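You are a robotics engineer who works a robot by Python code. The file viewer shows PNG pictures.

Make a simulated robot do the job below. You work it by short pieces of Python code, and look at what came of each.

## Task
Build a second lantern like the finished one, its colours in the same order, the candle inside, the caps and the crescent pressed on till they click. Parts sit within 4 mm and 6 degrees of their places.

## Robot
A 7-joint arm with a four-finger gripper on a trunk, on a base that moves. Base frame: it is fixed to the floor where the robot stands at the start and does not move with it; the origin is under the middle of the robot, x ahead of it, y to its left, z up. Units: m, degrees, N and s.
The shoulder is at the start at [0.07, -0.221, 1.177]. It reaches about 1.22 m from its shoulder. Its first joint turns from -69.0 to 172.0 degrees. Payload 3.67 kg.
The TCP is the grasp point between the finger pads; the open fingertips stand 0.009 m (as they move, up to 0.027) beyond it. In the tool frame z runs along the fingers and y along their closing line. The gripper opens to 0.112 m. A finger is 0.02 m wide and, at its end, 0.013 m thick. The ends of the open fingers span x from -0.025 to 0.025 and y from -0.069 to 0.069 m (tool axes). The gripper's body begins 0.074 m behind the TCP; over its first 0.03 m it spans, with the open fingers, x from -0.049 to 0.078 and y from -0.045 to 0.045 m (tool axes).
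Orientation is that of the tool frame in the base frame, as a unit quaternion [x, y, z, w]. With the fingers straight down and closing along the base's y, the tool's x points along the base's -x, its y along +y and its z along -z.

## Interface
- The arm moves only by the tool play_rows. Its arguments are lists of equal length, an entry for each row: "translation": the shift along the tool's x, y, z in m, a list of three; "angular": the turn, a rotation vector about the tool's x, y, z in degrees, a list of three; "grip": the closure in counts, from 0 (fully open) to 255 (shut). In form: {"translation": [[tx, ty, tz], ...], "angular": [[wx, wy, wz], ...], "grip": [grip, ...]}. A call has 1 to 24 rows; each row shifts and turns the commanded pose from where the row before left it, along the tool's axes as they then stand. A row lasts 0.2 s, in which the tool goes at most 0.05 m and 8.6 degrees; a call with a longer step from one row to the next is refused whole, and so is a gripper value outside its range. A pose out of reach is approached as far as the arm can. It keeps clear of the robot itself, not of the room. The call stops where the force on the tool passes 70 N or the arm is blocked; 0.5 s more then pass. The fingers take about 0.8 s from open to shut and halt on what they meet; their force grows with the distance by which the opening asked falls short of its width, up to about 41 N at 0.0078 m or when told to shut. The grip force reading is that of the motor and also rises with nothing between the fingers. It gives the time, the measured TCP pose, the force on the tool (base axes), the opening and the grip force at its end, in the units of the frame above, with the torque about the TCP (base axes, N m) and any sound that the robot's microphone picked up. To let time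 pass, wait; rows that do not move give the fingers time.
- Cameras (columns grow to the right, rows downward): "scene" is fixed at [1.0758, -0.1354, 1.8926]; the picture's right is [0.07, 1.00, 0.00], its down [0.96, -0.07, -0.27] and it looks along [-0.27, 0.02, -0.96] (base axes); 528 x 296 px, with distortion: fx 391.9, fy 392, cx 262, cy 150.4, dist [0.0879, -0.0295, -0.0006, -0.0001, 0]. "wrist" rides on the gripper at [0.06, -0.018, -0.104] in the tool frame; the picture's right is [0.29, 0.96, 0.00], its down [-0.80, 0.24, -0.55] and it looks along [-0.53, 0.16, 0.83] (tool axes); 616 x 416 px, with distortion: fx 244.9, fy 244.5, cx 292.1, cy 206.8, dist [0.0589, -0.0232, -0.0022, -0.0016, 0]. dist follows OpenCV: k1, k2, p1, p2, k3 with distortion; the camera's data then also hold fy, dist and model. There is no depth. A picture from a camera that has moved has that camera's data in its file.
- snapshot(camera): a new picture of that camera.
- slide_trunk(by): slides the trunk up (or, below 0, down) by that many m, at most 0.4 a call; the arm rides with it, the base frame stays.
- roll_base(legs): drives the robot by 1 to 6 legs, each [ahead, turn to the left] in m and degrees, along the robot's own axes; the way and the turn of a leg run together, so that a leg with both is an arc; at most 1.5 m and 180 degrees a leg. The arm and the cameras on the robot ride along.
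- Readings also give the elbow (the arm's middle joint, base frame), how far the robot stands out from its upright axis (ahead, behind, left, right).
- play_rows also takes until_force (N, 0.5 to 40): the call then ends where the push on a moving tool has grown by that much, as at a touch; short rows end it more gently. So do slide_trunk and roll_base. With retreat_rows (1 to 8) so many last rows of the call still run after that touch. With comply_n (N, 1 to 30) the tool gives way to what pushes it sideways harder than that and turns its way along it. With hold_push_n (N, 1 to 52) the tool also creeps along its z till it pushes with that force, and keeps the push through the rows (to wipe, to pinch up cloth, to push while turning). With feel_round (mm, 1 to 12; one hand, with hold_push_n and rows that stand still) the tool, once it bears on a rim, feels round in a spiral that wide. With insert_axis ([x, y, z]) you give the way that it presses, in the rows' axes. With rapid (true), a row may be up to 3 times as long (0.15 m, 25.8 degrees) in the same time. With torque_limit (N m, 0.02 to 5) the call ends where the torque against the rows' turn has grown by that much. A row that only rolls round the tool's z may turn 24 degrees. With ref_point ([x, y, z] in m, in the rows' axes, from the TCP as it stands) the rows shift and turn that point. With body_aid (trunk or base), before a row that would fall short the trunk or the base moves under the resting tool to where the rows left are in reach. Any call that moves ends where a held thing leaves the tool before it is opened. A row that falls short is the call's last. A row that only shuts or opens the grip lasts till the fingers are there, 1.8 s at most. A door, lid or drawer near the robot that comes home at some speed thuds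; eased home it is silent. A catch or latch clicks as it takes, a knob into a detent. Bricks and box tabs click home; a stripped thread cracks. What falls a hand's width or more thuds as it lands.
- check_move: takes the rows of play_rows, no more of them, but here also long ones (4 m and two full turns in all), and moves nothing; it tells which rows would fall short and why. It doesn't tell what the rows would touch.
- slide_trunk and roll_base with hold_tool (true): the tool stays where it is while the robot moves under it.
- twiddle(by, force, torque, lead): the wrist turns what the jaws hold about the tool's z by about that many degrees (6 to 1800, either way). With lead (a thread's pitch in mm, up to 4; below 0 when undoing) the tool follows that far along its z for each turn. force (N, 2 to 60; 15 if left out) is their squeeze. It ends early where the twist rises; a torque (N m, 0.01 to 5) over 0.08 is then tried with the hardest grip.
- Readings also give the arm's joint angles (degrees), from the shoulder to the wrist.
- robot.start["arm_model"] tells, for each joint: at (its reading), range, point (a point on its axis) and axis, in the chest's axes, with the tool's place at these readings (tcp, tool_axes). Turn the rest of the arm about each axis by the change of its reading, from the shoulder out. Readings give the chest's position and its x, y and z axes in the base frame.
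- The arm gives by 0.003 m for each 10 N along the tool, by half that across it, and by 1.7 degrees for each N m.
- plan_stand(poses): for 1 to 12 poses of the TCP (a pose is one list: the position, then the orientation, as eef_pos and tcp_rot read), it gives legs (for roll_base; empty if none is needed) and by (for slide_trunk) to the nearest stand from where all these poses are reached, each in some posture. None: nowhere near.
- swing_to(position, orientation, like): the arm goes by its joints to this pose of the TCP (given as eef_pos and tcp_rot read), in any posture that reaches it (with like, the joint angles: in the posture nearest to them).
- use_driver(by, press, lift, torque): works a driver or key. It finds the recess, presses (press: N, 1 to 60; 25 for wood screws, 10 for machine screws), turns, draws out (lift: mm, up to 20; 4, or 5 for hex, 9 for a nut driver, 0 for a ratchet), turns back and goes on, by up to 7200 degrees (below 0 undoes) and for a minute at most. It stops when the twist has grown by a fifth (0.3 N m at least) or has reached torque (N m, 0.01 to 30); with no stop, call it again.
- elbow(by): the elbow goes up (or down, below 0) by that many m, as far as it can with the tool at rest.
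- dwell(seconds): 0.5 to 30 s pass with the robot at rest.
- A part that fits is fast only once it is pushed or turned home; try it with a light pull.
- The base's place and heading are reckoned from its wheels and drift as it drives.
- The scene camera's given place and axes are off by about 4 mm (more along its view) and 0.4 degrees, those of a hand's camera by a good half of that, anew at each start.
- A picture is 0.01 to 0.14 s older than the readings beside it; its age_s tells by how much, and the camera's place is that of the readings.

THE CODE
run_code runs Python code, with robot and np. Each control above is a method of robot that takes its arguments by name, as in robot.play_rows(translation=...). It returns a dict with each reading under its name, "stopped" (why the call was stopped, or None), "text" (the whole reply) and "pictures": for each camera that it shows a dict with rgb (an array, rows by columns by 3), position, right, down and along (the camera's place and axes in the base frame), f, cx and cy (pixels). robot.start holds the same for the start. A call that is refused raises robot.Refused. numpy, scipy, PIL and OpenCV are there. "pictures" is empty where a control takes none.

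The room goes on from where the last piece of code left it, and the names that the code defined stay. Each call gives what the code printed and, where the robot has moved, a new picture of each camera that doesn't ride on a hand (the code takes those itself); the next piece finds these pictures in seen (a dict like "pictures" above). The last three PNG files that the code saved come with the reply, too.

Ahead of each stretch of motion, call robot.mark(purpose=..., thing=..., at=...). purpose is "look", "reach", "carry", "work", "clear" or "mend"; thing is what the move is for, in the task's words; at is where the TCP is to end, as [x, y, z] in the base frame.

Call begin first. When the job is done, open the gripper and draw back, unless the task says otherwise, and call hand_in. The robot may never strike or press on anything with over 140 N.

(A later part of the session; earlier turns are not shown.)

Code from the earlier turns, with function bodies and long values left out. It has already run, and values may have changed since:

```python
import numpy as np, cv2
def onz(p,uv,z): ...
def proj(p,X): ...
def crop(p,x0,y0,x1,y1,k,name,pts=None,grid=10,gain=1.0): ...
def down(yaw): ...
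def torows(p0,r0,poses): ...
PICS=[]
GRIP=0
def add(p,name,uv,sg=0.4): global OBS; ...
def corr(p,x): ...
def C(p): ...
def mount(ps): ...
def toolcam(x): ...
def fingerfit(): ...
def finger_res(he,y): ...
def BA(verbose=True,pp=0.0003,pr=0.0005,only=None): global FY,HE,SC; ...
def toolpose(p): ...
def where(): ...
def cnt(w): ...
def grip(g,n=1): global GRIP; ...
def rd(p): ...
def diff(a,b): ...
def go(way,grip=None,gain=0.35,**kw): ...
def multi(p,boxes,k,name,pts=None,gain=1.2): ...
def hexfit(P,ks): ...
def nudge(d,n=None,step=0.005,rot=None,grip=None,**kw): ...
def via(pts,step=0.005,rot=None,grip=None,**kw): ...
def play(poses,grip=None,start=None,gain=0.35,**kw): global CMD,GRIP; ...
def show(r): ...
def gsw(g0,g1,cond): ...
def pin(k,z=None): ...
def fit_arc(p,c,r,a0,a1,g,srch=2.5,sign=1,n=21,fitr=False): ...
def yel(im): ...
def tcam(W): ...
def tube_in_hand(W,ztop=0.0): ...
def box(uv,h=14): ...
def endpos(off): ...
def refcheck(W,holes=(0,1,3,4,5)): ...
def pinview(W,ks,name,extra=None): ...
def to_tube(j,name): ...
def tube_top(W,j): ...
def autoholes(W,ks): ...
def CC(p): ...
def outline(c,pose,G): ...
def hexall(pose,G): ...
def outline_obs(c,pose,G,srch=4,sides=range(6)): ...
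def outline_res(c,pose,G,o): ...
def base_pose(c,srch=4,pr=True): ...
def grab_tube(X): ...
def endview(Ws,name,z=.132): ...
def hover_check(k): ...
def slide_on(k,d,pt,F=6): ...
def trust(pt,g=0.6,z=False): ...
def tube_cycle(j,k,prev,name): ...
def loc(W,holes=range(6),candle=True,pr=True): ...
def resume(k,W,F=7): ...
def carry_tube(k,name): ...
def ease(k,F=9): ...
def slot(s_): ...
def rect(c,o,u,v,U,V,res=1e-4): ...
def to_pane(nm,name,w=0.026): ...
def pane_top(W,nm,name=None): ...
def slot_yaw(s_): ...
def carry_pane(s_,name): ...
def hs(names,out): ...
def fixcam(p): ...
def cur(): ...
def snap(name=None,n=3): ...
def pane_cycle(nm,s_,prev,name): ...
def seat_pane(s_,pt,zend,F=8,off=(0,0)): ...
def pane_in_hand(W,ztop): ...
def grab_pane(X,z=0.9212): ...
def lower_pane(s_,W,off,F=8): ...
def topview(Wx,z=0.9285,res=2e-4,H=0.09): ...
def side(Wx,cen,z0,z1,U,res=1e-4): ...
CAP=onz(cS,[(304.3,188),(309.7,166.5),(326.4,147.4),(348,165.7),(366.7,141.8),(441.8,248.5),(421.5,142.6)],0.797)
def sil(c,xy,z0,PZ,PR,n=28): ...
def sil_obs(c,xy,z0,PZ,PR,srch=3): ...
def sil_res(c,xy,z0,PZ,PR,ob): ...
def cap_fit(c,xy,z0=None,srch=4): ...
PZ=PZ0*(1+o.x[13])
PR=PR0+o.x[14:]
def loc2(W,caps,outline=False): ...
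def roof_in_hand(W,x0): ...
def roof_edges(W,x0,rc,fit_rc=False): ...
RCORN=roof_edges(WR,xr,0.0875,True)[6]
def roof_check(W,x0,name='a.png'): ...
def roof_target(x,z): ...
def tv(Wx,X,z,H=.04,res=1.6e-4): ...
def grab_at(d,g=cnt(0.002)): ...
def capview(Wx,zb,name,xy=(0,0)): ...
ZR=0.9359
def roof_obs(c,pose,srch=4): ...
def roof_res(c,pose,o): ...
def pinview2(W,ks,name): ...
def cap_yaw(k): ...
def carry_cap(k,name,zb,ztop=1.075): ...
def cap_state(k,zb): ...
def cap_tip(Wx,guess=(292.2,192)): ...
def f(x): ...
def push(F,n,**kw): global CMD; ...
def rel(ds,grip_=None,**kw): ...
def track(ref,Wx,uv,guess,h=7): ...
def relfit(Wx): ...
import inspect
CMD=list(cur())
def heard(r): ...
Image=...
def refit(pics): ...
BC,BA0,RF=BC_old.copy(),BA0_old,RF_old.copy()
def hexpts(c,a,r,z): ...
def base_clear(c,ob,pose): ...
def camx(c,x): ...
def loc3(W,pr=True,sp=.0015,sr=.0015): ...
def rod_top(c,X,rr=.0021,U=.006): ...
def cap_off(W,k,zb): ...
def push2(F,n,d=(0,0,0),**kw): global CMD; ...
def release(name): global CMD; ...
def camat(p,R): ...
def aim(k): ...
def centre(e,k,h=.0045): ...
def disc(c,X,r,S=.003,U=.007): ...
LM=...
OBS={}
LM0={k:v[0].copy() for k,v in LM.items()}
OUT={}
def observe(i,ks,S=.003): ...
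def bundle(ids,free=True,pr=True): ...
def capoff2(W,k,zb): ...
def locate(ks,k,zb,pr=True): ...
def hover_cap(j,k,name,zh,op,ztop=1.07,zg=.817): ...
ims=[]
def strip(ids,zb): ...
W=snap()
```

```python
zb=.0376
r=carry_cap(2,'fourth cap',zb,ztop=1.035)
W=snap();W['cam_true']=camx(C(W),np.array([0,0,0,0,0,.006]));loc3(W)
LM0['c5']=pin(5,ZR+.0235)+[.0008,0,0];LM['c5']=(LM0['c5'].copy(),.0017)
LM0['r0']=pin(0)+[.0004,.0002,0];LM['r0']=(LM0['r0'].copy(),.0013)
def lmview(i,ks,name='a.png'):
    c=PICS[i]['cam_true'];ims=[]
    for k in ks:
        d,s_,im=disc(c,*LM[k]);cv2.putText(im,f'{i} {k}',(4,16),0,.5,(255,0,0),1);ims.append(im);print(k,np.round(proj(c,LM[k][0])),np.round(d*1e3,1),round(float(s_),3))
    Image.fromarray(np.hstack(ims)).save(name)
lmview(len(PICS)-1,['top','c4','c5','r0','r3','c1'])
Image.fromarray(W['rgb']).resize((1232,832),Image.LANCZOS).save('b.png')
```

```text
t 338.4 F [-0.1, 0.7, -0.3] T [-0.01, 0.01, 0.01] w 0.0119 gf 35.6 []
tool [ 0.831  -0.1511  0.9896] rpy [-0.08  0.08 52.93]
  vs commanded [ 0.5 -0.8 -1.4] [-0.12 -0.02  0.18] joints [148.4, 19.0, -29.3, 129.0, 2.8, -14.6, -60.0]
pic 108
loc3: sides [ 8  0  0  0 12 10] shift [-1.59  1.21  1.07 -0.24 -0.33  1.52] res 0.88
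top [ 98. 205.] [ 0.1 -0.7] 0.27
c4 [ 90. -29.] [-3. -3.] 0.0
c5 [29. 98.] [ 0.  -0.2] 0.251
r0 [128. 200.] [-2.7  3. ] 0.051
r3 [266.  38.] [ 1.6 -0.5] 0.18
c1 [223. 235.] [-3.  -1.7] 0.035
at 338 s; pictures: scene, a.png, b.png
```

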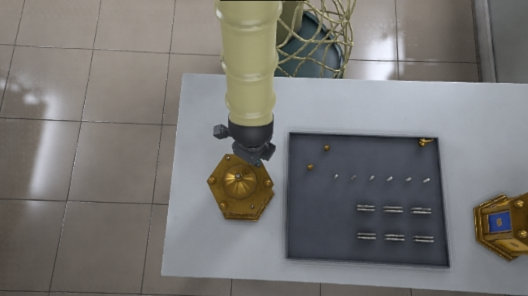

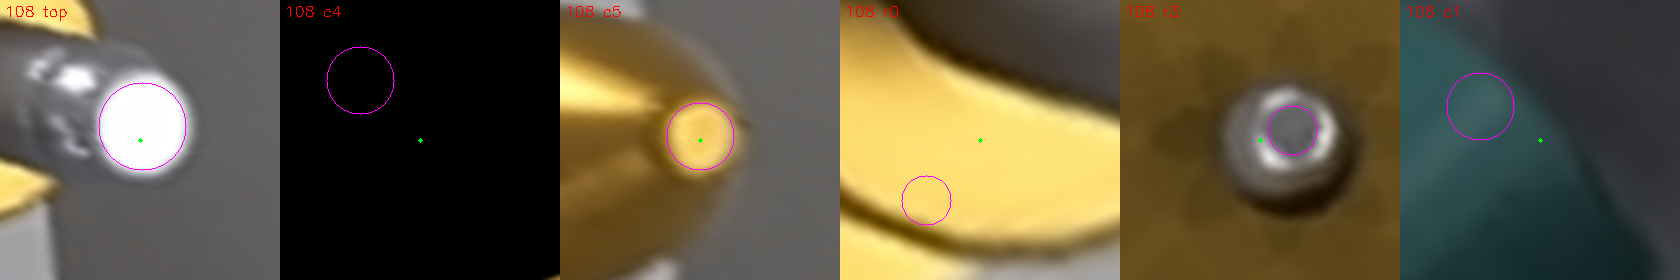

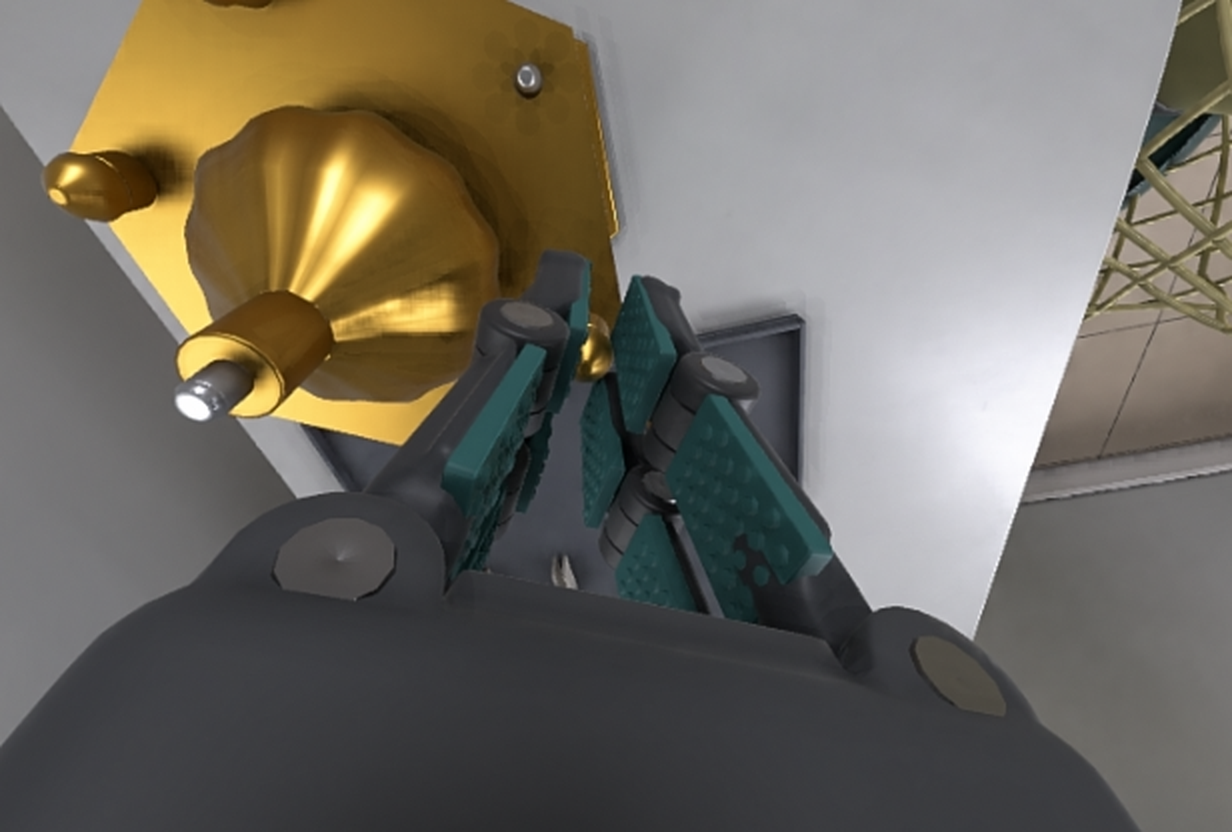

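```python
PICS[101]['cam_true']=camx(C(PICS[101]),np.array([0,0,0,0,0,.006]));observe(101,['top','c4','r2','r3','c5'])
observe(108,['top','c5','r3'])
ids=[68,87,90,93,98,99,101,108];bundle(ids)
c=PICS[108]['cam_true'];ob=base_clear(c,roof_obs(c,RF,3),RF);print(np.c_[ob[:,0],np.round(roof_res(c,RF,ob),1)].T)
e=capoff2(PICS[108],2,zb);print('r2 - pin',np.round((LM['r2'][0]-pin(2))*1e3,2))
V=hexpts(RF,RF[2],RCORN,ZR);pts=proj(c,np.vstack([np.linspace(V[k],V[(k+1)%6],20) for k in range(6)]))
crop(PICS[108],0,0,320,230,4,'a.png',pts=pts,grid=20)
```

```text
{'c1': [1.0, 0.2, 0.1], 'c4': [0.1, -0.1, -0.0], 'c5': [-0.8, -0.2, 0.4], 'r1': [0.2, 0.8, 0.2], 'r2': [0.0, 0.1, 0.1], 'r3': [0.3, 0.3, -0.3], 'top': [-0.0, -0.2, 0.3]}
68 shift [-0.8 -0.1 -0.3 -2.7 -0.2  2.4] res {'top': [0.3, 0.1], 'r1': [-0.1, 0.2], 'r2': [-0.1, 0.3], 'r3': [0.0, 0.2]}
87 shift [ 1.   1.2 -0.2  0.7  0.6  7.2] res {'top': [-0.2, 0.2], 'c4': [-0.3, -0.5], 'r1': [0.1, -0.4], 'r2': [0.0, -0.4], 'r3': [0.5, 0.3]}
90 shift [ 0.4  0.2  0.3  0.3 -0.   7.8] res {'top': [-0.0, 0.0], 'c4': [-0.0, 0.0], 'r2': [-0.0, -0.1]}
93 shift [ 0.7  0.2 -1.5 -1.2  0.2  7.5] res {'top': [0.1, -0.0], 'c4': [-0.1, 0.1], 'r2': [0.0, -0.0], 'c1': [-0.0, -0.1]}
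98 shift [-0.3  0.7  0.5  1.4  0.2  7.3] res {'top': [-0.1, -0.1], 'c4': [0.1, -0.1], 'r2': [0.1, -0.1], 'r3': [-0.1, -0.6]}
99 shift [-0.9 -0.3 -0.9 -0.1 -1.7  6.5] res {'top': [0.3, 0.0], 'c4': [-0.2, 0.1], 'r2': [-0.2, 0.0], 'r3': [0.1, -0.1]}
101 shift [-1.2 -0.5  0.3  0.9  0.5  7.4] res {'top': [-0.1, -0.4], 'c4': [0.1, 0.3], 'r2': [-0.1, 0.3], 'r3': [0.1, -0.3], 'c5': [-0.2, 0.1]}
108 shift [ 0.   0.7 -0.4 -0.7 -0.2 -0.4] res {'top': [0.0, 0.0], 'c5': [0.1, -0.1], 'r3': [0.1, 0.2]}
[[ 0.   0.   0.   0.   0.   0.   0.   0.   0.   0.   0.   4.   4.   4.   4.   4.   4.   4.   4.   4.   4.   4.   4.   4.   5.   5.   5.   5.   5.   5.   5.
   5.   5.   5.   5. ]
 [-0.3 -1.2  1.3 -1.3  1.8 -1.7  1.5  1.5  1.5  1.5  1.5  0.3 -0.1  0.   1.1  0.3 -0.9  0.6  0.1  0.8  0.7  0.6  0.4  0.5 -0.9  1.5  1.4 -1.4 -1.2  1.2  1.3
   1.3  1.2 -1.3  1.2]]
cap end - rod xy [ 0.51 -1.64] above roof 16.5
r2 - pin [0.04 0.12 0.14]
at 338 s; pictures: a.png
```

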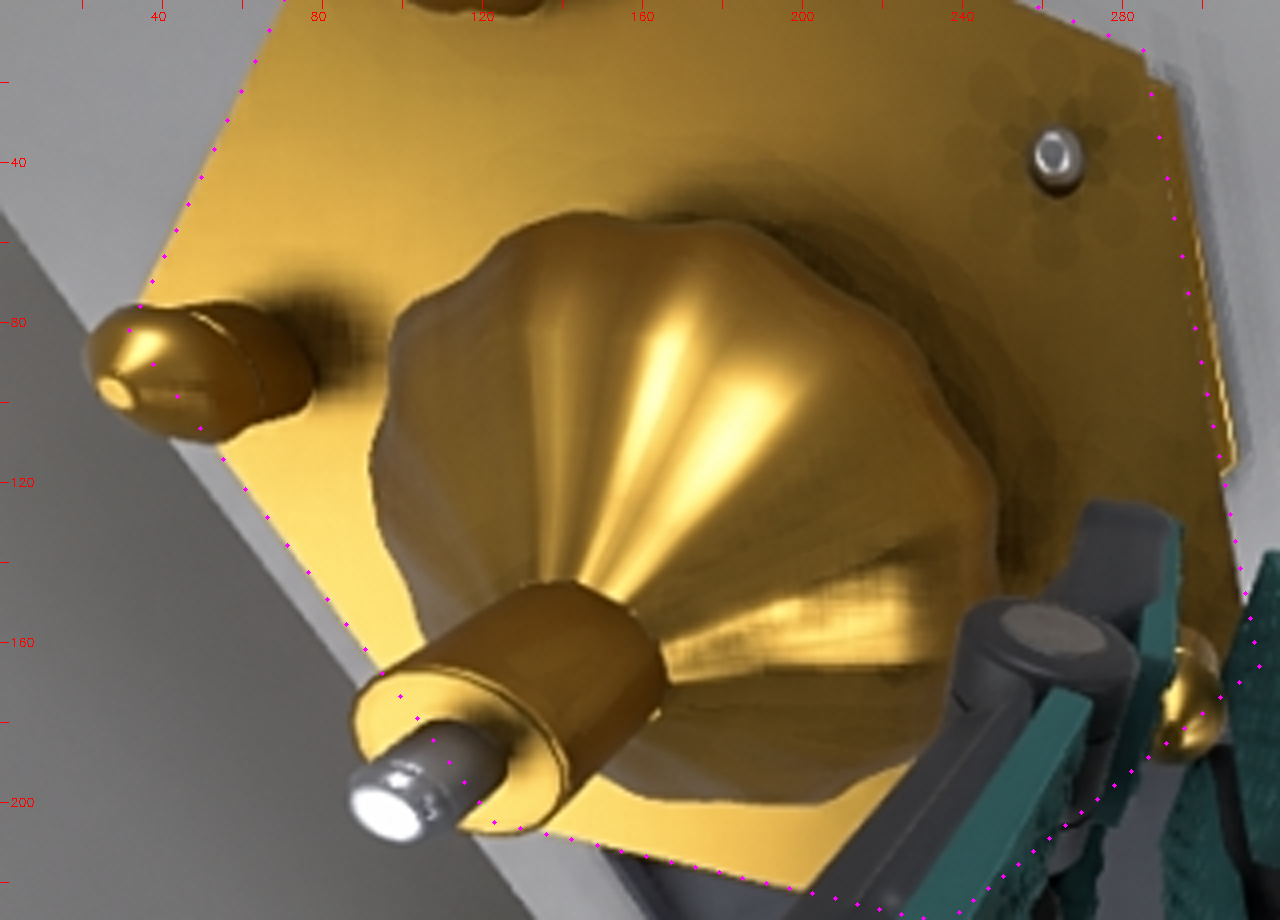

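```python
src=inspect.getsource(roof_obs).replace("v=map_coordinates(g[...,2],[P[:,1],P[:,0]],order=3,mode='nearest');gr=np.gradient(v,ds);k=gr.argmax()","v=np.stack([map_coordinates(g[...,h],[P[:,1],P[:,0]],order=1,mode='nearest') for h in range(3)],1);v=gaussian_filter(v,(.45/(ds[1]-ds[0]),0),mode='nearest');gr=np.linalg.norm(np.gradient(v,ds,axis=0),axis=1);k=gr.argmax()")
exec(src)
for i in ids: OUT[i]=base_clear(PICS[i]['cam_true'],roof_obs(PICS[i]['cam_true'],RF,3),RF)
bundle(ids)
c=PICS[108]['cam_true'];print(np.round(roof_res(c,RF,OUT[108]),1))
e=capoff2(PICS[108],2,zb);print('r2 - pin',np.round((LM['r2'][0]-pin(2))*1e3,2),'r3',np.round((LM['r3'][0]-pin(3))*1e3,2))
```

```text
{'c1': [1.0, 0.0, 0.1], 'c4': [0.1, -0.2, -0.1], 'c5': [-0.8, -0.1, 0.3], 'r1': [0.3, 0.5, 0.1], 'r2': [0.1, -0.1, 0.1], 'r3': [0.3, 0.3, -0.3], 'top': [-0.0, -0.3, 0.2]}
68 shift [-0.6 -0.2 -0.2 -3.  -0.7  0.6] res {'top': [0.4, 0.0], 'r1': [-0.2, 0.1], 'r2': [-0.1, 0.1], 'r3': [-0.0, 0.2]}
87 shift [ 1.   1.   0.1 -0.5  1.   6.1] res {'top': [-0.1, 0.3], 'c4': [-0.3, -0.4], 'r1': [0.1, -0.2], 'r2': [0.2, -0.4], 'r3': [0.5, 0.3]}
90 shift [0.3 0.4 0.5 0.2 0.1 8. ] res {'top': [-0.0, -0.0], 'c4': [-0.0, 0.0], 'r2': [-0.1, -0.1]}
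93 shift [ 0.7  0.4 -1.3 -1.2  0.1  7.7] res {'top': [0.1, -0.0], 'c4': [-0.1, 0.1], 'r2': [-0.1, 0.0], 'c1': [0.0, -0.1]}
98 shift [-0.3  0.5  0.8  0.5  0.4  7.8] res {'top': [-0.2, -0.0], 'c4': [0.1, -0.1], 'r2': [0.1, 0.0], 'r3': [-0.0, -0.5]}
99 shift [-0.9 -0.4 -0.7 -0.  -1.4  7. ] res {'top': [0.3, 0.0], 'c4': [-0.2, 0.1], 'r2': [-0.3, -0.0], 'r3': [0.1, -0.1]}
101 shift [-1.2 -0.6  0.4  0.5  0.5  7.2] res {'top': [-0.1, -0.5], 'c4': [0.0, 0.3], 'r2': [-0.1, 0.2], 'r3': [0.1, -0.3], 'c5': [-0.2, 0.2]}
108 shift [ 0.1  0.9 -0.3  0.6 -0.5  0.7] res {'top': [-0.0, -0.1], 'c5': [0.1, -0.2], 'r3': [0.1, 0.1]}
[ 1.7  0.5  0.5  0.1 -0.1  0.1  0.1  0.1  0.1  0.1  0.1  0.1 -0.   0.5  0.2  0.5  0.3  0.2  0.2 -0.1 -0.4 -0.1  0.1 -0.2 -0.4 -0.4  0.4  0.2  0.1  0.1  0.1
 -0.1  0.2 -0.1 -0.1 -0.1 -0.1]
cap end - rod xy [ 0.45 -1.68] above roof 16.5
r2 - pin [ 0.09 -0.05  0.08] r3 [ 0.28  0.26 -0.34]
at 338 s; pictures: none, as the robot has not moved
```

```python
P=pin(2);robot.mark(purpose='work',thing='fourth cap',at=[P[0],P[1],ZR+zb])
r=push2(15,12,(0,.0015))
W,e=locate(['top','c5','r3'],2,zb);strip((97,107,len(PICS)-1),zb)
```

```text
t 341.0 F [1.9, -0.6, 16.1] T [-0.02, -0.06, -0.01] w 0.0119 gf 35.6 ['mean force: [1.68, 0.9, 8.54]', 'heard: snap']
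tool [ 0.8306 -0.1502  0.9734] rpy [-0.37 -0.04 52.89]
pic 109
109 shift [-0.7 -0.3  0.1  2.9  0.5 -4.9] res {'top': [-0.0, 0.1], 'c5': [-1.2, -4.4], 'r3': [-0.1, 0.0]}
cap end - rod xy [1.26 0.61] above roof -0.0
at 341 s; pictures: scene, a.png
```

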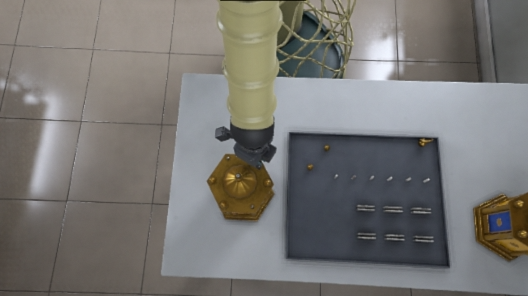

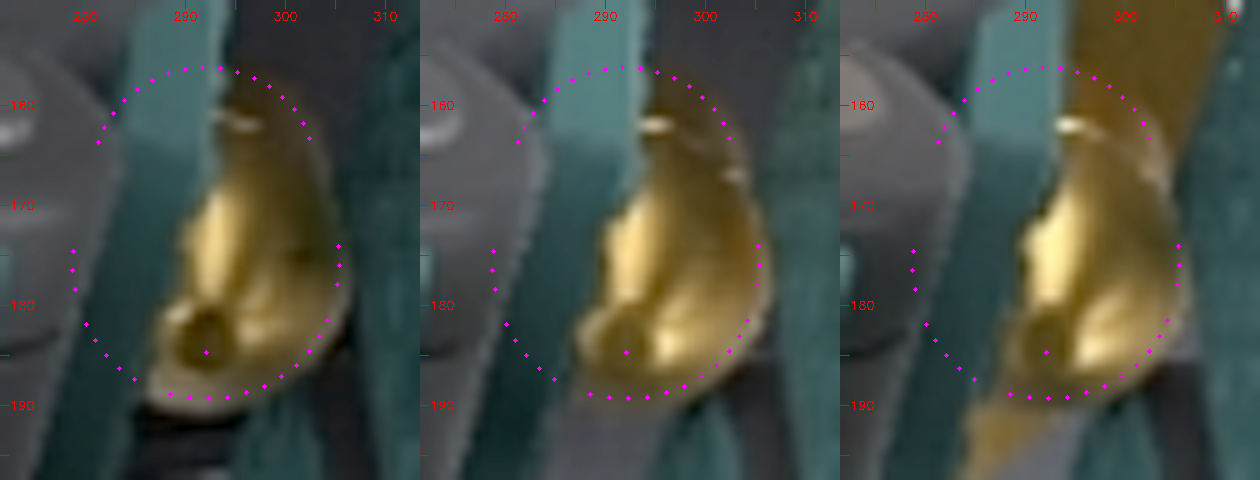

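```python
r=rel([(0,0,.004),(0,0,.0032),(0,0,0),(0,0,0)],gain=0)
if 'pop' not in heard(r) and r['mean force'][2]<-1:
    r=release('fourth cap');Wr=snap()
    Y=down(cap_yaw(3))
    ps=[(np.array([*CAP[2][:2],.9]),Y),(np.array([*CAP[2][:2],.817]),Y),(np.array([*CAP[2][:2],1.06]),Y),(pin(3,1.06),Y),(pin(3,.965),Y),(pin(3,1.06),Y),(np.array([*CAP[1][:2],1.0]),Y),(np.array([*CAP[1][:2],.817]),Y),(pin(0,1.06),Y),(pin(0,.965),Y)]
    T,A=torows(*CMD,ps);print(robot.check_move(translation=T,angular=A,grip=[GRIP]*len(T))['text'][:900])
```

```text
t 341.9 F [4.4, 1.9, -3.9] T [-0.02, -0.09, 0.02] w 0.0119 gf 35.3 ['mean force: [3.75, 1.2, -4.19]']
tool [ 0.8306 -0.1502  0.9734] rpy [-0.32 -0.07 52.87]
  vs commanded [-0.  -1.2 -7.2] [-0.12 -0.3   0.1 ] joints [146.6, 20.0, -28.5, 129.0, 2.6, -12.5, -59.7]
t 344.2 F [0.3, -0.9, 0.2] T [-0.01, 0.0, -0.01] w 0.0187 gf 0.0 []
tool [ 0.8287 -0.1504  1.0014] rpy [-0.29 -0.09 52.88]
  vs commanded [-1.8 -1.5 -0.5] [-0.09 -0.28  0.1 ] joints [149.8, 18.4, -29.7, 129.4, 2.3, -15.3, -59.5]
pic 110
every row is in reach
at 344 s; pictures: scene
```

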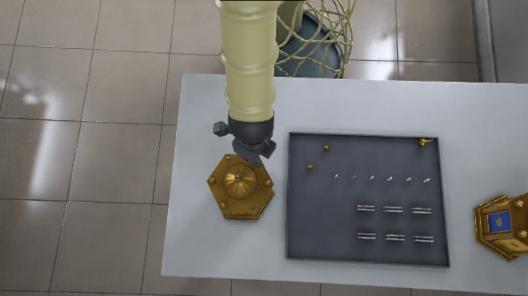

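```python
W,dc,p=hover_cap(2,3,'fifth cap',.846,.026,ztop=1.025)
```

```text
t 347.8 F [-0.4, 0.6, 0.3] T [-0.02, 0.0, -0.02] w 0.026 gf 0.1 []
tool [0.776  0.0594 0.8488] rpy [ -0.01  -0.09 112.72]
  vs commanded [-0.3 -1.7  2.8] [ 0.09  0.03 -0.03] joints [126.8, 6.9, -5.3, 127.2, -17.4, 0.8, -74.0]
pic 111
cap [0.7767 0.061 ] 0.5451722617360454 26 cap-tool [0.7 1.6] [0.776  0.0594 0.8488]
at 348 s; pictures: scene, b.png, a.png
```

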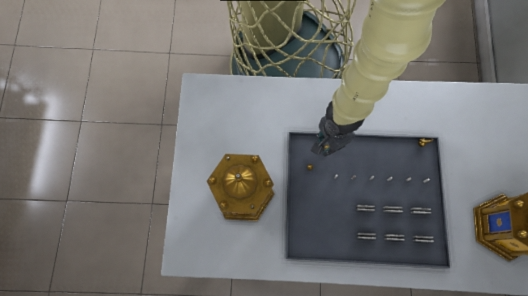

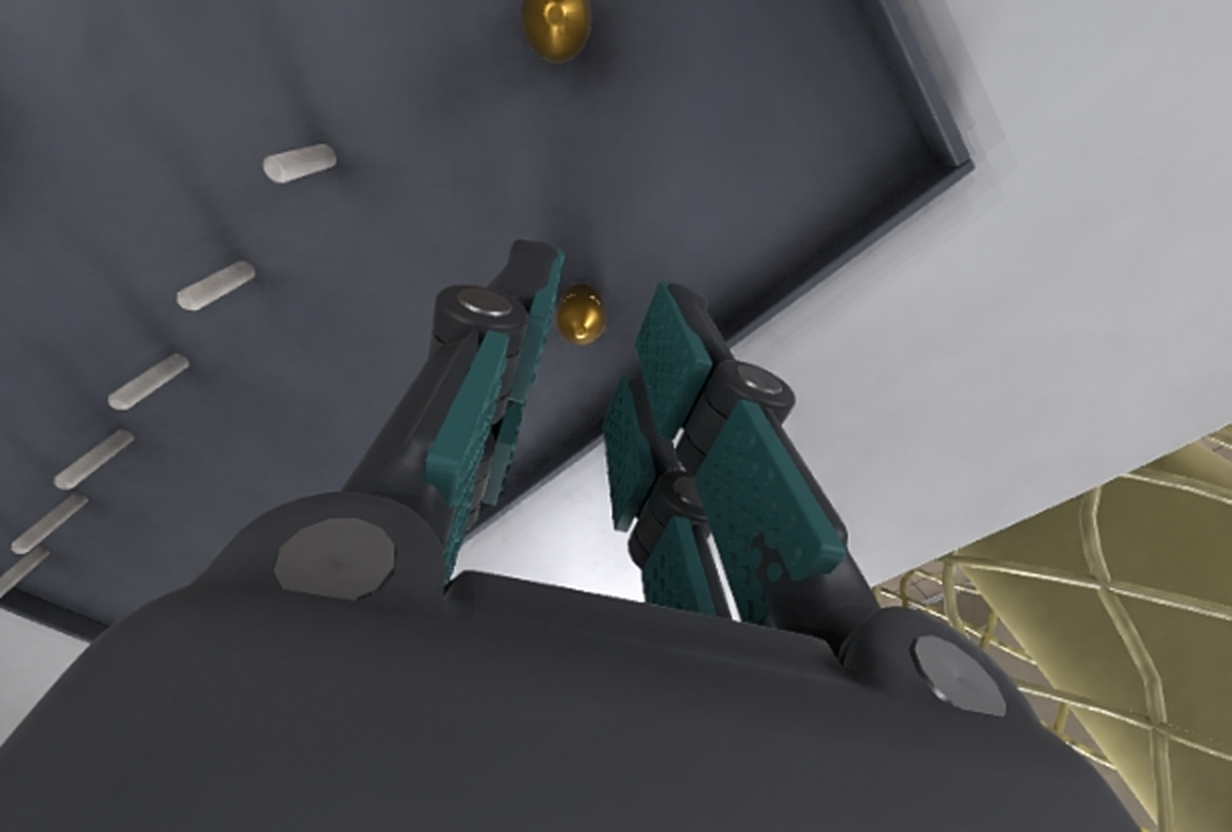

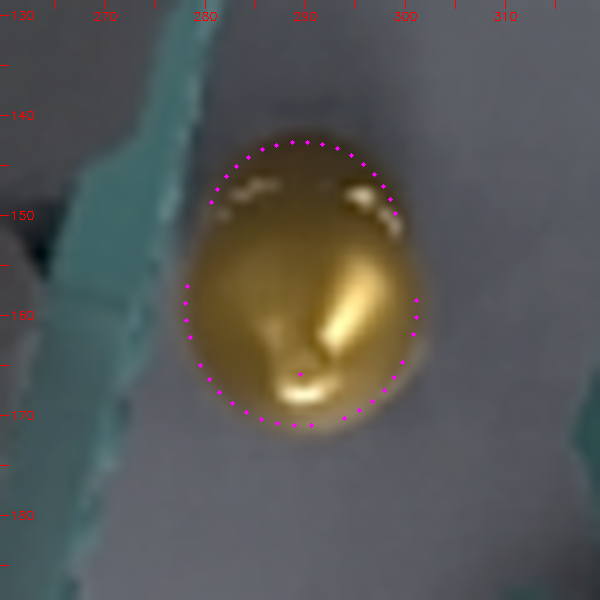

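```python
r=grab_at([dc[0],dc[1]*.9,.8165-p[2]+.0005])
W=snap();strip((89,len(PICS)-1),.032)
```

```text
t 349.3 F [0.3, 0.2, 0.5] T [0.0, 0.02, 0.03] w 0.0124 gf 36.4 []
tool [0.7757 0.0589 0.8158] rpy [ -0.02  -0.13 112.77]
  vs commanded [-1.3 -3.4  1.2] [0.11 0.03 0.02] joints [122.6, 6.6, -5.1, 125.2, -17.5, 3.0, -73.5]
pic 112
at 349 s; pictures: scene, a.png
```

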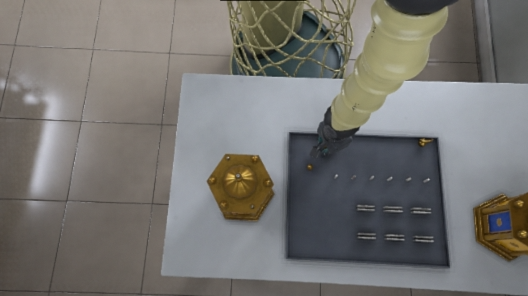

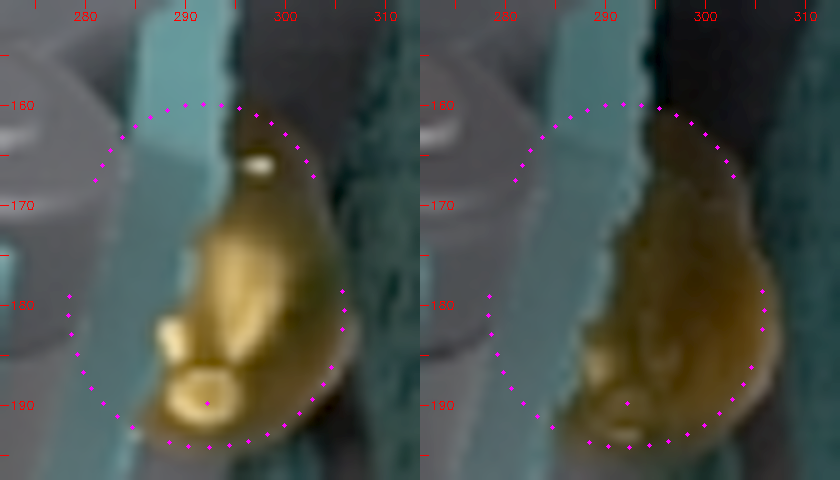

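```python
zb=.031
r=carry_cap(3,'fifth cap',zb,ztop=1.04)
LM0['c2']=pin(2,ZR+.0235)+[.0005,0,0];LM['c2']=(LM0['c2'].copy(),.0017)
W=snap();i=len(PICS)-1;loc3(W)
lmview(i,['top','c4','c5','r0','c1','c2'])
Image.fromarray(W['rgb']).resize((1232,832),Image.LANCZOS).save('b.png')
```

```text
t 352.8 F [0.6, 0.4, -0.4] T [0.04, 0.0, 0.03] w 0.0124 gf 36.5 []
tool [ 0.8213 -0.2188  0.9847] rpy [  0.02  -0.17 112.76]
  vs commanded [-0.6 -1.2  0.3] [0.15 0.08 0.02] joints [155.3, 29.8, -34.2, 128.7, -29.8, -16.1, -97.4]
pic 113
loc3: sides [14 12  0  0  0 12] shift [-0.69 -0.23 -0.49  0.06 -0.27  4.98] res 0.02
top [ 78. 207.] [0.  0.3] 0.205
c4 [253.  32.] [-0.6  0.4] 0.146
c5 [ 75. -34.] [-3. -3.] 0.0
r0 [37. 93.] [ 0.4 -0.4] 0.144
c1 [106. 212.] [ 1.4 -1.5] 0.063
c2 [217. 236.] [ 3.  -1.7] 0.021
at 353 s; pictures: scene, a.png, b.png
```

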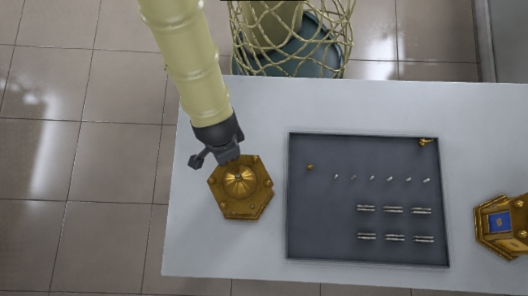

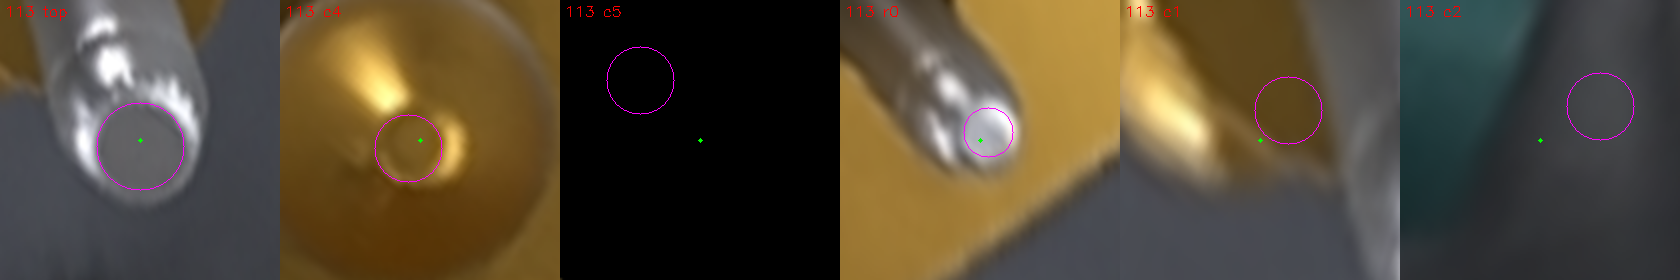

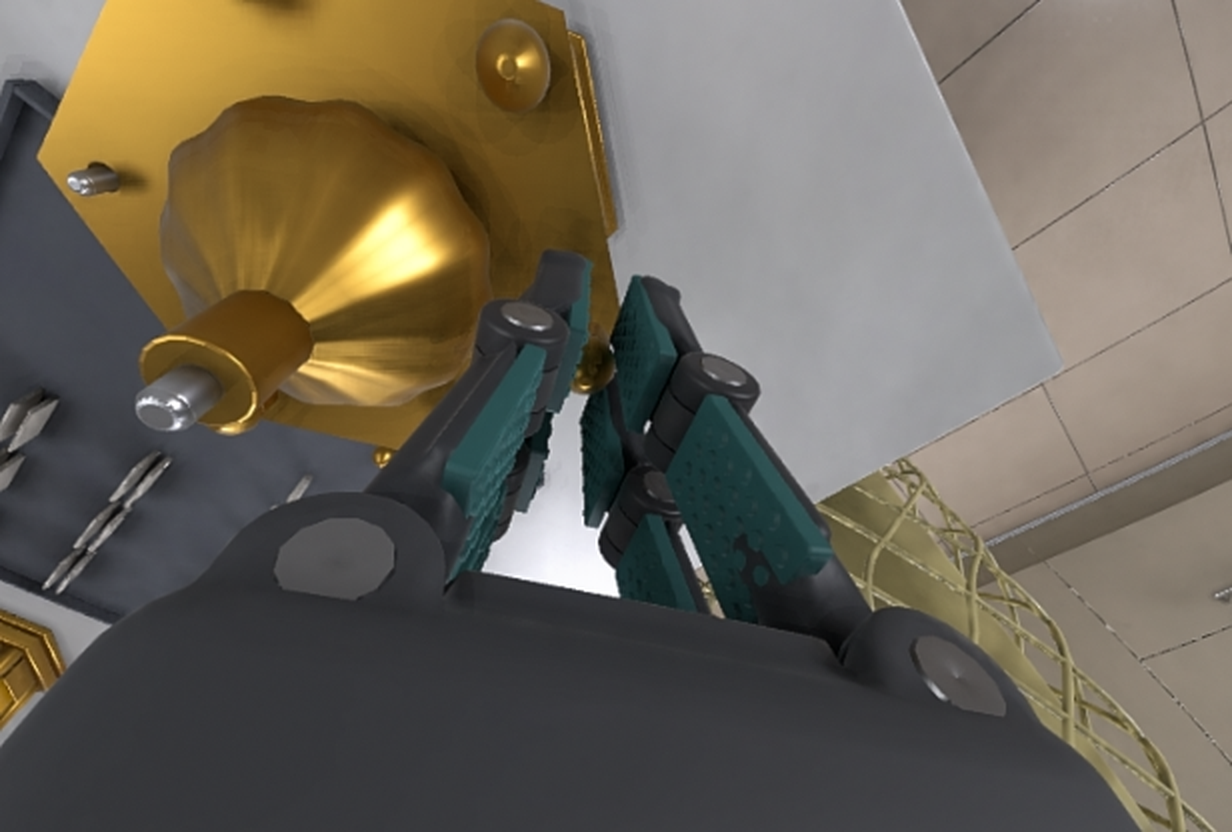

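```python
observe(113,['top','c4','r0'])
loc3(PICS[110],False);observe(110,['top','c5','r3','c2'])
ids+=[110,113];bundle(ids)
e=capoff2(PICS[113],3,zb);t3=LM['r3'][0]-pin(3);print('r3',np.round(t3*1e3,2),'r0',np.round((LM['r0'][0]-pin(0))*1e3,2))
c=PICS[110]['cam_true'];print('r3 in 110',np.round((onz(c,OBS[110,'r3'][None],LM['r3'][0][2])-pin(3))*1e3,2))
```

```text
{'c1': [1.0, 0.0, 0.1], 'c2': [-0.1, 0.2, 0.0], 'c4': [0.1, -0.1, -0.1], 'c5': [-0.7, 0.0, 0.3], 'r0': [0.3, -0.2, 0.0], 'r1': [0.3, 0.5, 0.2], 'r2': [0.1, -0.0, 0.1], 'r3': [0.3, 0.2, -0.3], 'top': [0.0, -0.3, 0.2]}
68 shift [-0.6 -0.1 -0.3 -3.2 -0.7  0.8] res {'top': [0.4, 0.0], 'r1': [-0.2, 0.1], 'r2': [-0.0, 0.1], 'r3': [-0.0, 0.2]}
87 shift [ 1.   1.   0.  -0.6  1.   6.1] res {'top': [-0.1, 0.4], 'c4': [-0.2, -0.4], 'r1': [0.1, -0.2], 'r2': [0.2, -0.4], 'r3': [0.5, 0.3]}
90 shift [0.3 0.4 0.5 0.3 0.2 7.8] res {'top': [-0.0, 0.0], 'c4': [0.0, -0.0], 'r2': [-0.1, -0.1]}
93 shift [ 0.6  0.4 -1.4 -1.   0.2  7.4] res {'top': [0.1, 0.0], 'c4': [-0.0, 0.0], 'r2': [-0.1, 0.0], 'c1': [0.0, -0.1]}
98 shift [-0.3  0.5  0.7  0.3  0.4  7.6] res {'top': [-0.2, -0.0], 'c4': [0.2, -0.1], 'r2': [0.1, -0.0], 'r3': [-0.0, -0.6]}
99 shift [-0.9 -0.4 -0.7 -0.2 -1.4  6.9] res {'top': [0.2, 0.1], 'c4': [-0.1, 0.1], 'r2': [-0.3, -0.0], 'r3': [0.1, -0.2]}
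101 shift [-1.2 -0.6  0.4  0.4  0.4  7.4] res {'top': [-0.2, -0.5], 'c4': [0.1, 0.3], 'r2': [-0.1, 0.2], 'r3': [0.1, -0.4], 'c5': [-0.3, 0.4]}
108 shift [ 0.   1.  -0.4  0.6 -0.3  2.1] res {'top': [-0.1, -0.2], 'c5': [0.1, -0.1], 'r3': [0.1, 0.1]}
110 shift [-1.1  0.  -0.7 -0.  -1.3  0.9] res {'top': [0.1, -0.1], 'c5': [0.0, -0.2], 'r3': [-0.1, 0.2], 'c2': [-0.0, -0.0]}
113 shift [-1.2  0.3 -0.5  0.5 -0.4 11.7] res {'top': [0.1, 0.0], 'c4': [-0.1, -0.2], 'r0': [0.0, 0.0]}
cap end - rod xy [ 0.08 -1.79] above roof 18.4
r3 [ 0.29  0.19 -0.29] r0 [ 0.71 -0.01  0.01]
r3 in 110 [ 0.22  0.12 -0.29]
at 353 s; pictures: none, as the robot has not moved
```

```python
P=pin(3);robot.mark(purpose='work',thing='fifth cap',at=[P[0],P[1],ZR+zb])
r=push2(15,13,(.0002,.0019))
W,e=locate(['top','c4','r0'],3,zb);strip((112,len(PICS)-1),zb)
```

```text
t 355.6 F [-1.8, -3.6, 15.0] T [-0.12, 0.09, 0.0] w 0.0124 gf 36.5 ['mean force: [-1.28, -2.78, 8.34]', 'heard: snap']
tool [ 0.8209 -0.2166  0.9675] rpy [ -0.01   0.05 112.7 ]
pic 114
114 shift [-1.8  1.2  0.6  1.  -0.1 13.9] res {'top': [0.0, -0.2], 'c4': [0.1, -0.1], 'r0': [-0.0, 0.3]}
cap end - rod xy [ 0.23 -0.63] above roof 0.0
at 356 s; pictures: scene, a.png
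```

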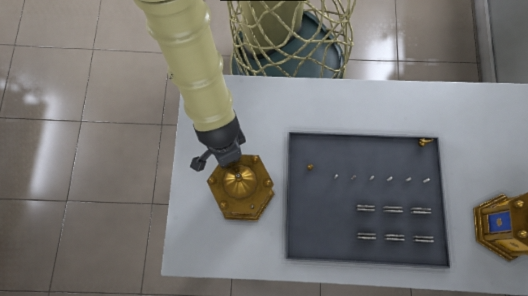

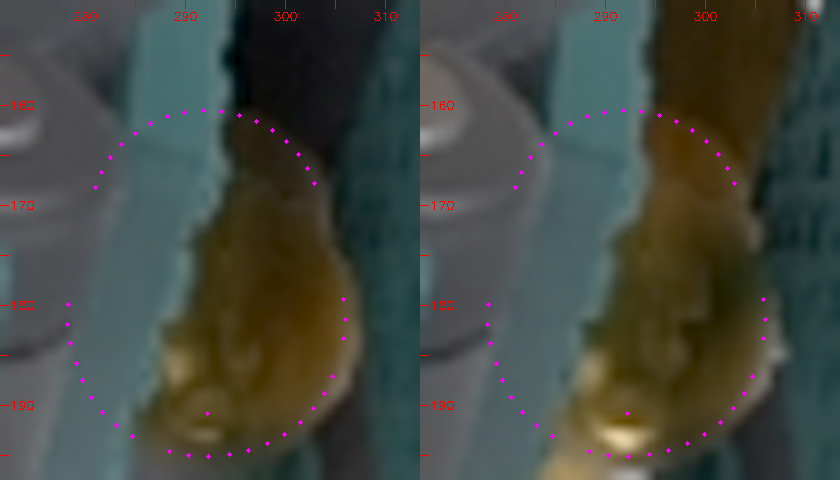

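```python
r=rel([(-.0002,-.0005,.004),(0,0,.0027),(0,0,0),(0,0,0)],gain=0)
if 'pop' not in heard(r) and r['mean force'][2]<-1:
    r=release('fifth cap')
    if 'pop' not in heard(r):
        Wr=snap()
        W,dc,p=hover_cap(1,0,'sixth cap',.846,.026,ztop=1.06)
```

```text
t 356.5 F [-2.0, -0.5, -3.8] T [-0.02, 0.01, 0.0] w 0.0124 gf 36.5 ['mean force: [-2.04, -0.9, -4.09]']
tool [ 0.8217 -0.2171  0.9662] rpy [ -0.    -0.04 112.64]
  vs commanded [-0.1 -0.7 -8. ] [ 0.02 -0.   -0.1 ] joints [152.8, 30.3, -33.4, 128.5, -30.2, -14.1, -96.7]
t 358.9 F [0.9, -0.4, 0.2] T [-0.01, 0.01, -0.02] w 0.0185 gf 0.1 []
tool [ 0.8208 -0.2171  0.9957] rpy [ -0.15   0.03 112.78]
  vs commanded [-1.  -0.7  1.1] [ 0.01 -0.17  0.03] joints [156.9, 29.3, -34.4, 129.0, -30.1, -17.3, -97.1]
pic 115
t 361.8 F [-0.3, -1.0, -1.3] T [0.03, -0.04, -0.02] w 0.0261 gf 0.0 []
tool [0.8303 0.0059 0.8479] rpy [  0.31   0.05 112.76]
  vs commanded [1.2 0.2 1.9] [-0.16  0.26  0.01] joints [127.4, 14.6, -9.2, 122.5, -21.4, -3.9, -78.5]
pic 116
cap [0.8291 0.0061] 0.48424096480757917 26 cap-tool [-1.2  0.1] [0.8303 0.0059 0.8479]
at 362 s; pictures: scene, b.png, a.png
```

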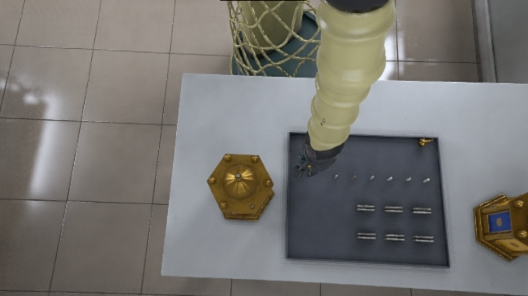

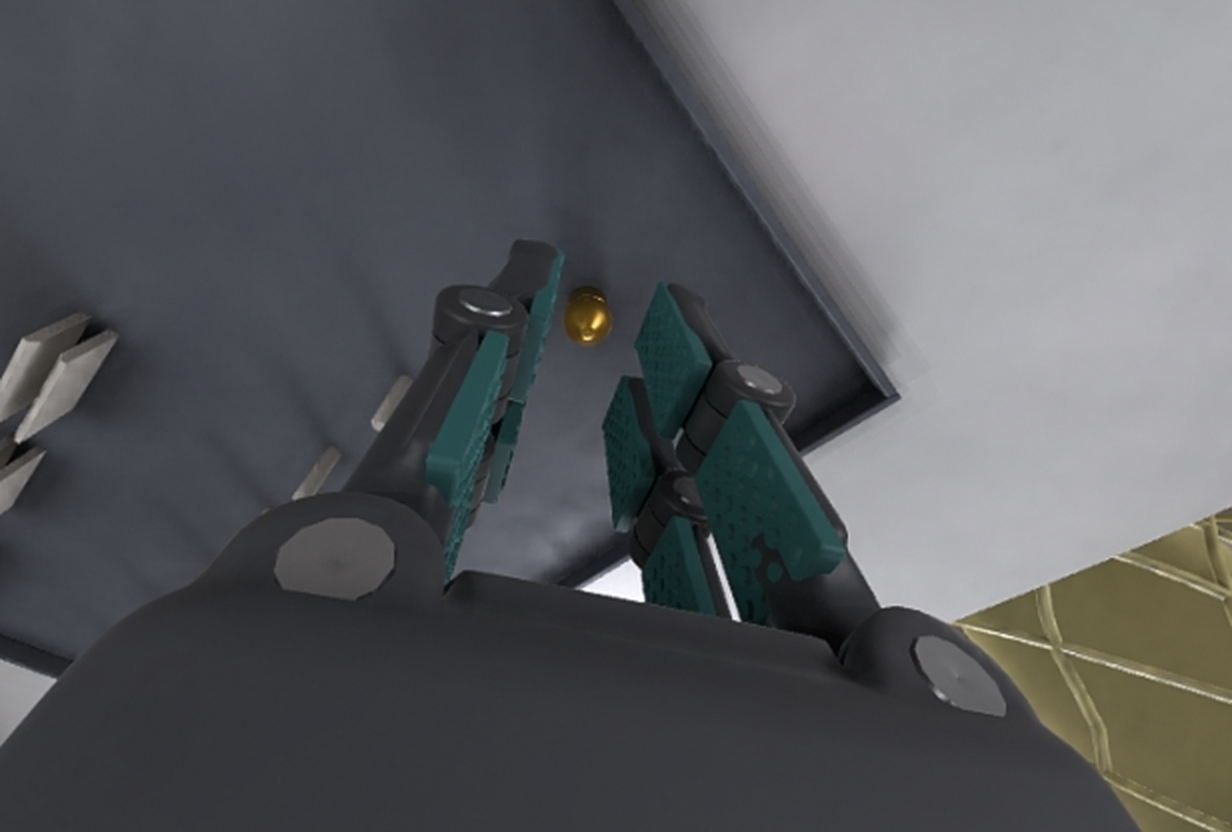

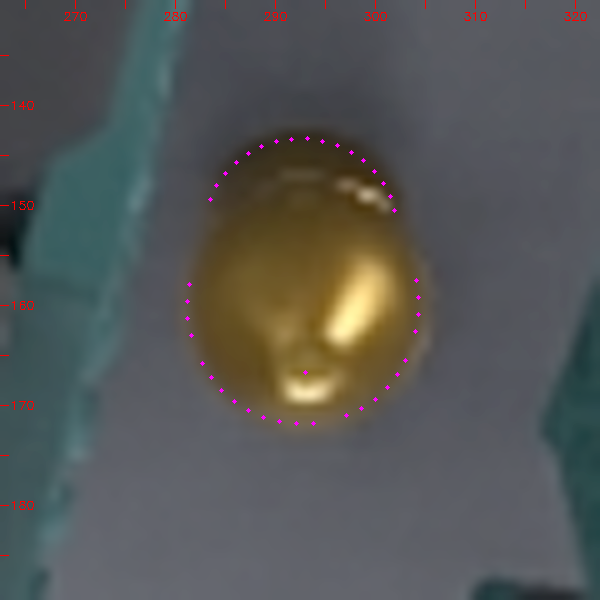

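```python
r=grab_at([dc[0]+.0003,dc[1]+.0013,.8172-p[2]])
W=snap();strip((112,len(PICS)-1),.0315)
```

```text
t 363.4 F [0.1, -0.7, 0.6] T [0.01, -0.03, -0.01] w 0.0124 gf 36.6 []
tool [0.8299 0.0073 0.8156] rpy [  0.16   0.05 112.76]
  vs commanded [1.3 0.  0. ] [-0.08  0.09  0.01] joints [123.3, 14.3, -8.6, 120.8, -21.4, -1.5, -78.0]
pic 117
at 363 s; pictures: scene, a.png
```

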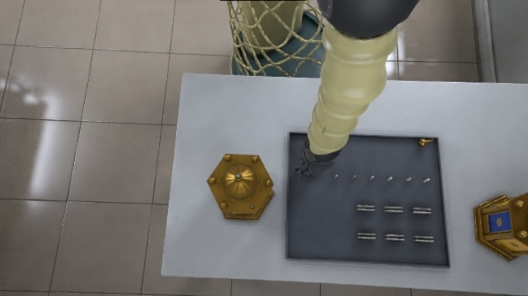

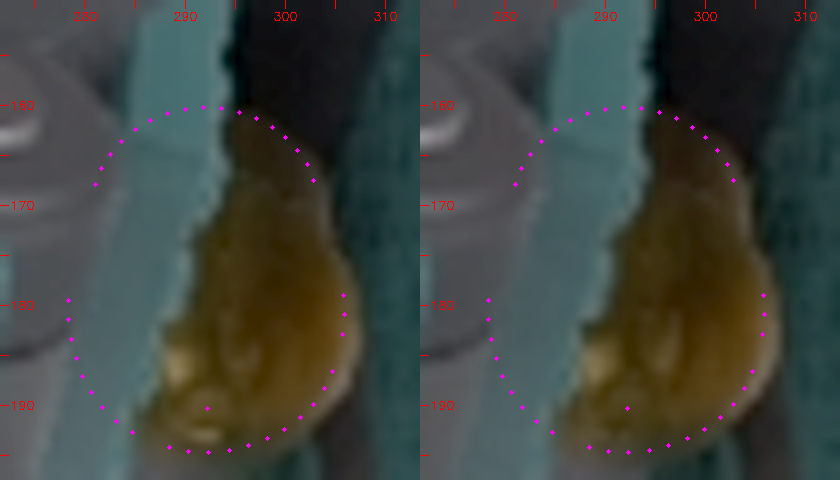

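```python
zb=.0312
r=carry_cap(0,'sixth cap',zb,ztop=1.04)
LM0['c3']=pin(3,ZR+.0235)+[.0002,-.0002,0];LM['c3']=(LM0['c3'].copy(),.0017)
W=snap();i=len(PICS)-1;loc3(W)
lmview(i,['top','c4','c5','c3','c1','c2'])
Image.fromarray(W['rgb']).resize((1232,832),Image.LANCZOS).save('b.png')
```

```text
t 367.3 F [-0.4, -0.6, -0.4] T [-0.01, 0.01, -0.03] w 0.0124 gf 36.4 []
tool [ 0.9466 -0.1677  0.9845] rpy [  0.14  -0.02 112.69]
  vs commanded [-0.5 -2.4 -0.1] [-0.04  0.14 -0.05] joints [147.4, 31.4, -22.5, 112.8, -26.2, -27.0, -95.5]
pic 118
loc3: sides [ 0  0  6 16 22  0] shift [-1.15 -0.71 -0.36  0.38  0.16  7.1 ] res 0.11
top [447. 291.] [ 0.9 -0.1] 0.1
c4 [512. 130.] [-0.4  0.3] 0.131
c5 [395.  90.] [0.4 0.1] 0.098
c3 [485. 231.] [0.3 0. ] 0.118
c1 [310. 258.] [ 1.  -0.4] 0.041
c2 [393. 277.] [-0.3  0.8] 0.021
at 367 s; pictures: scene, a.png, b.png
```

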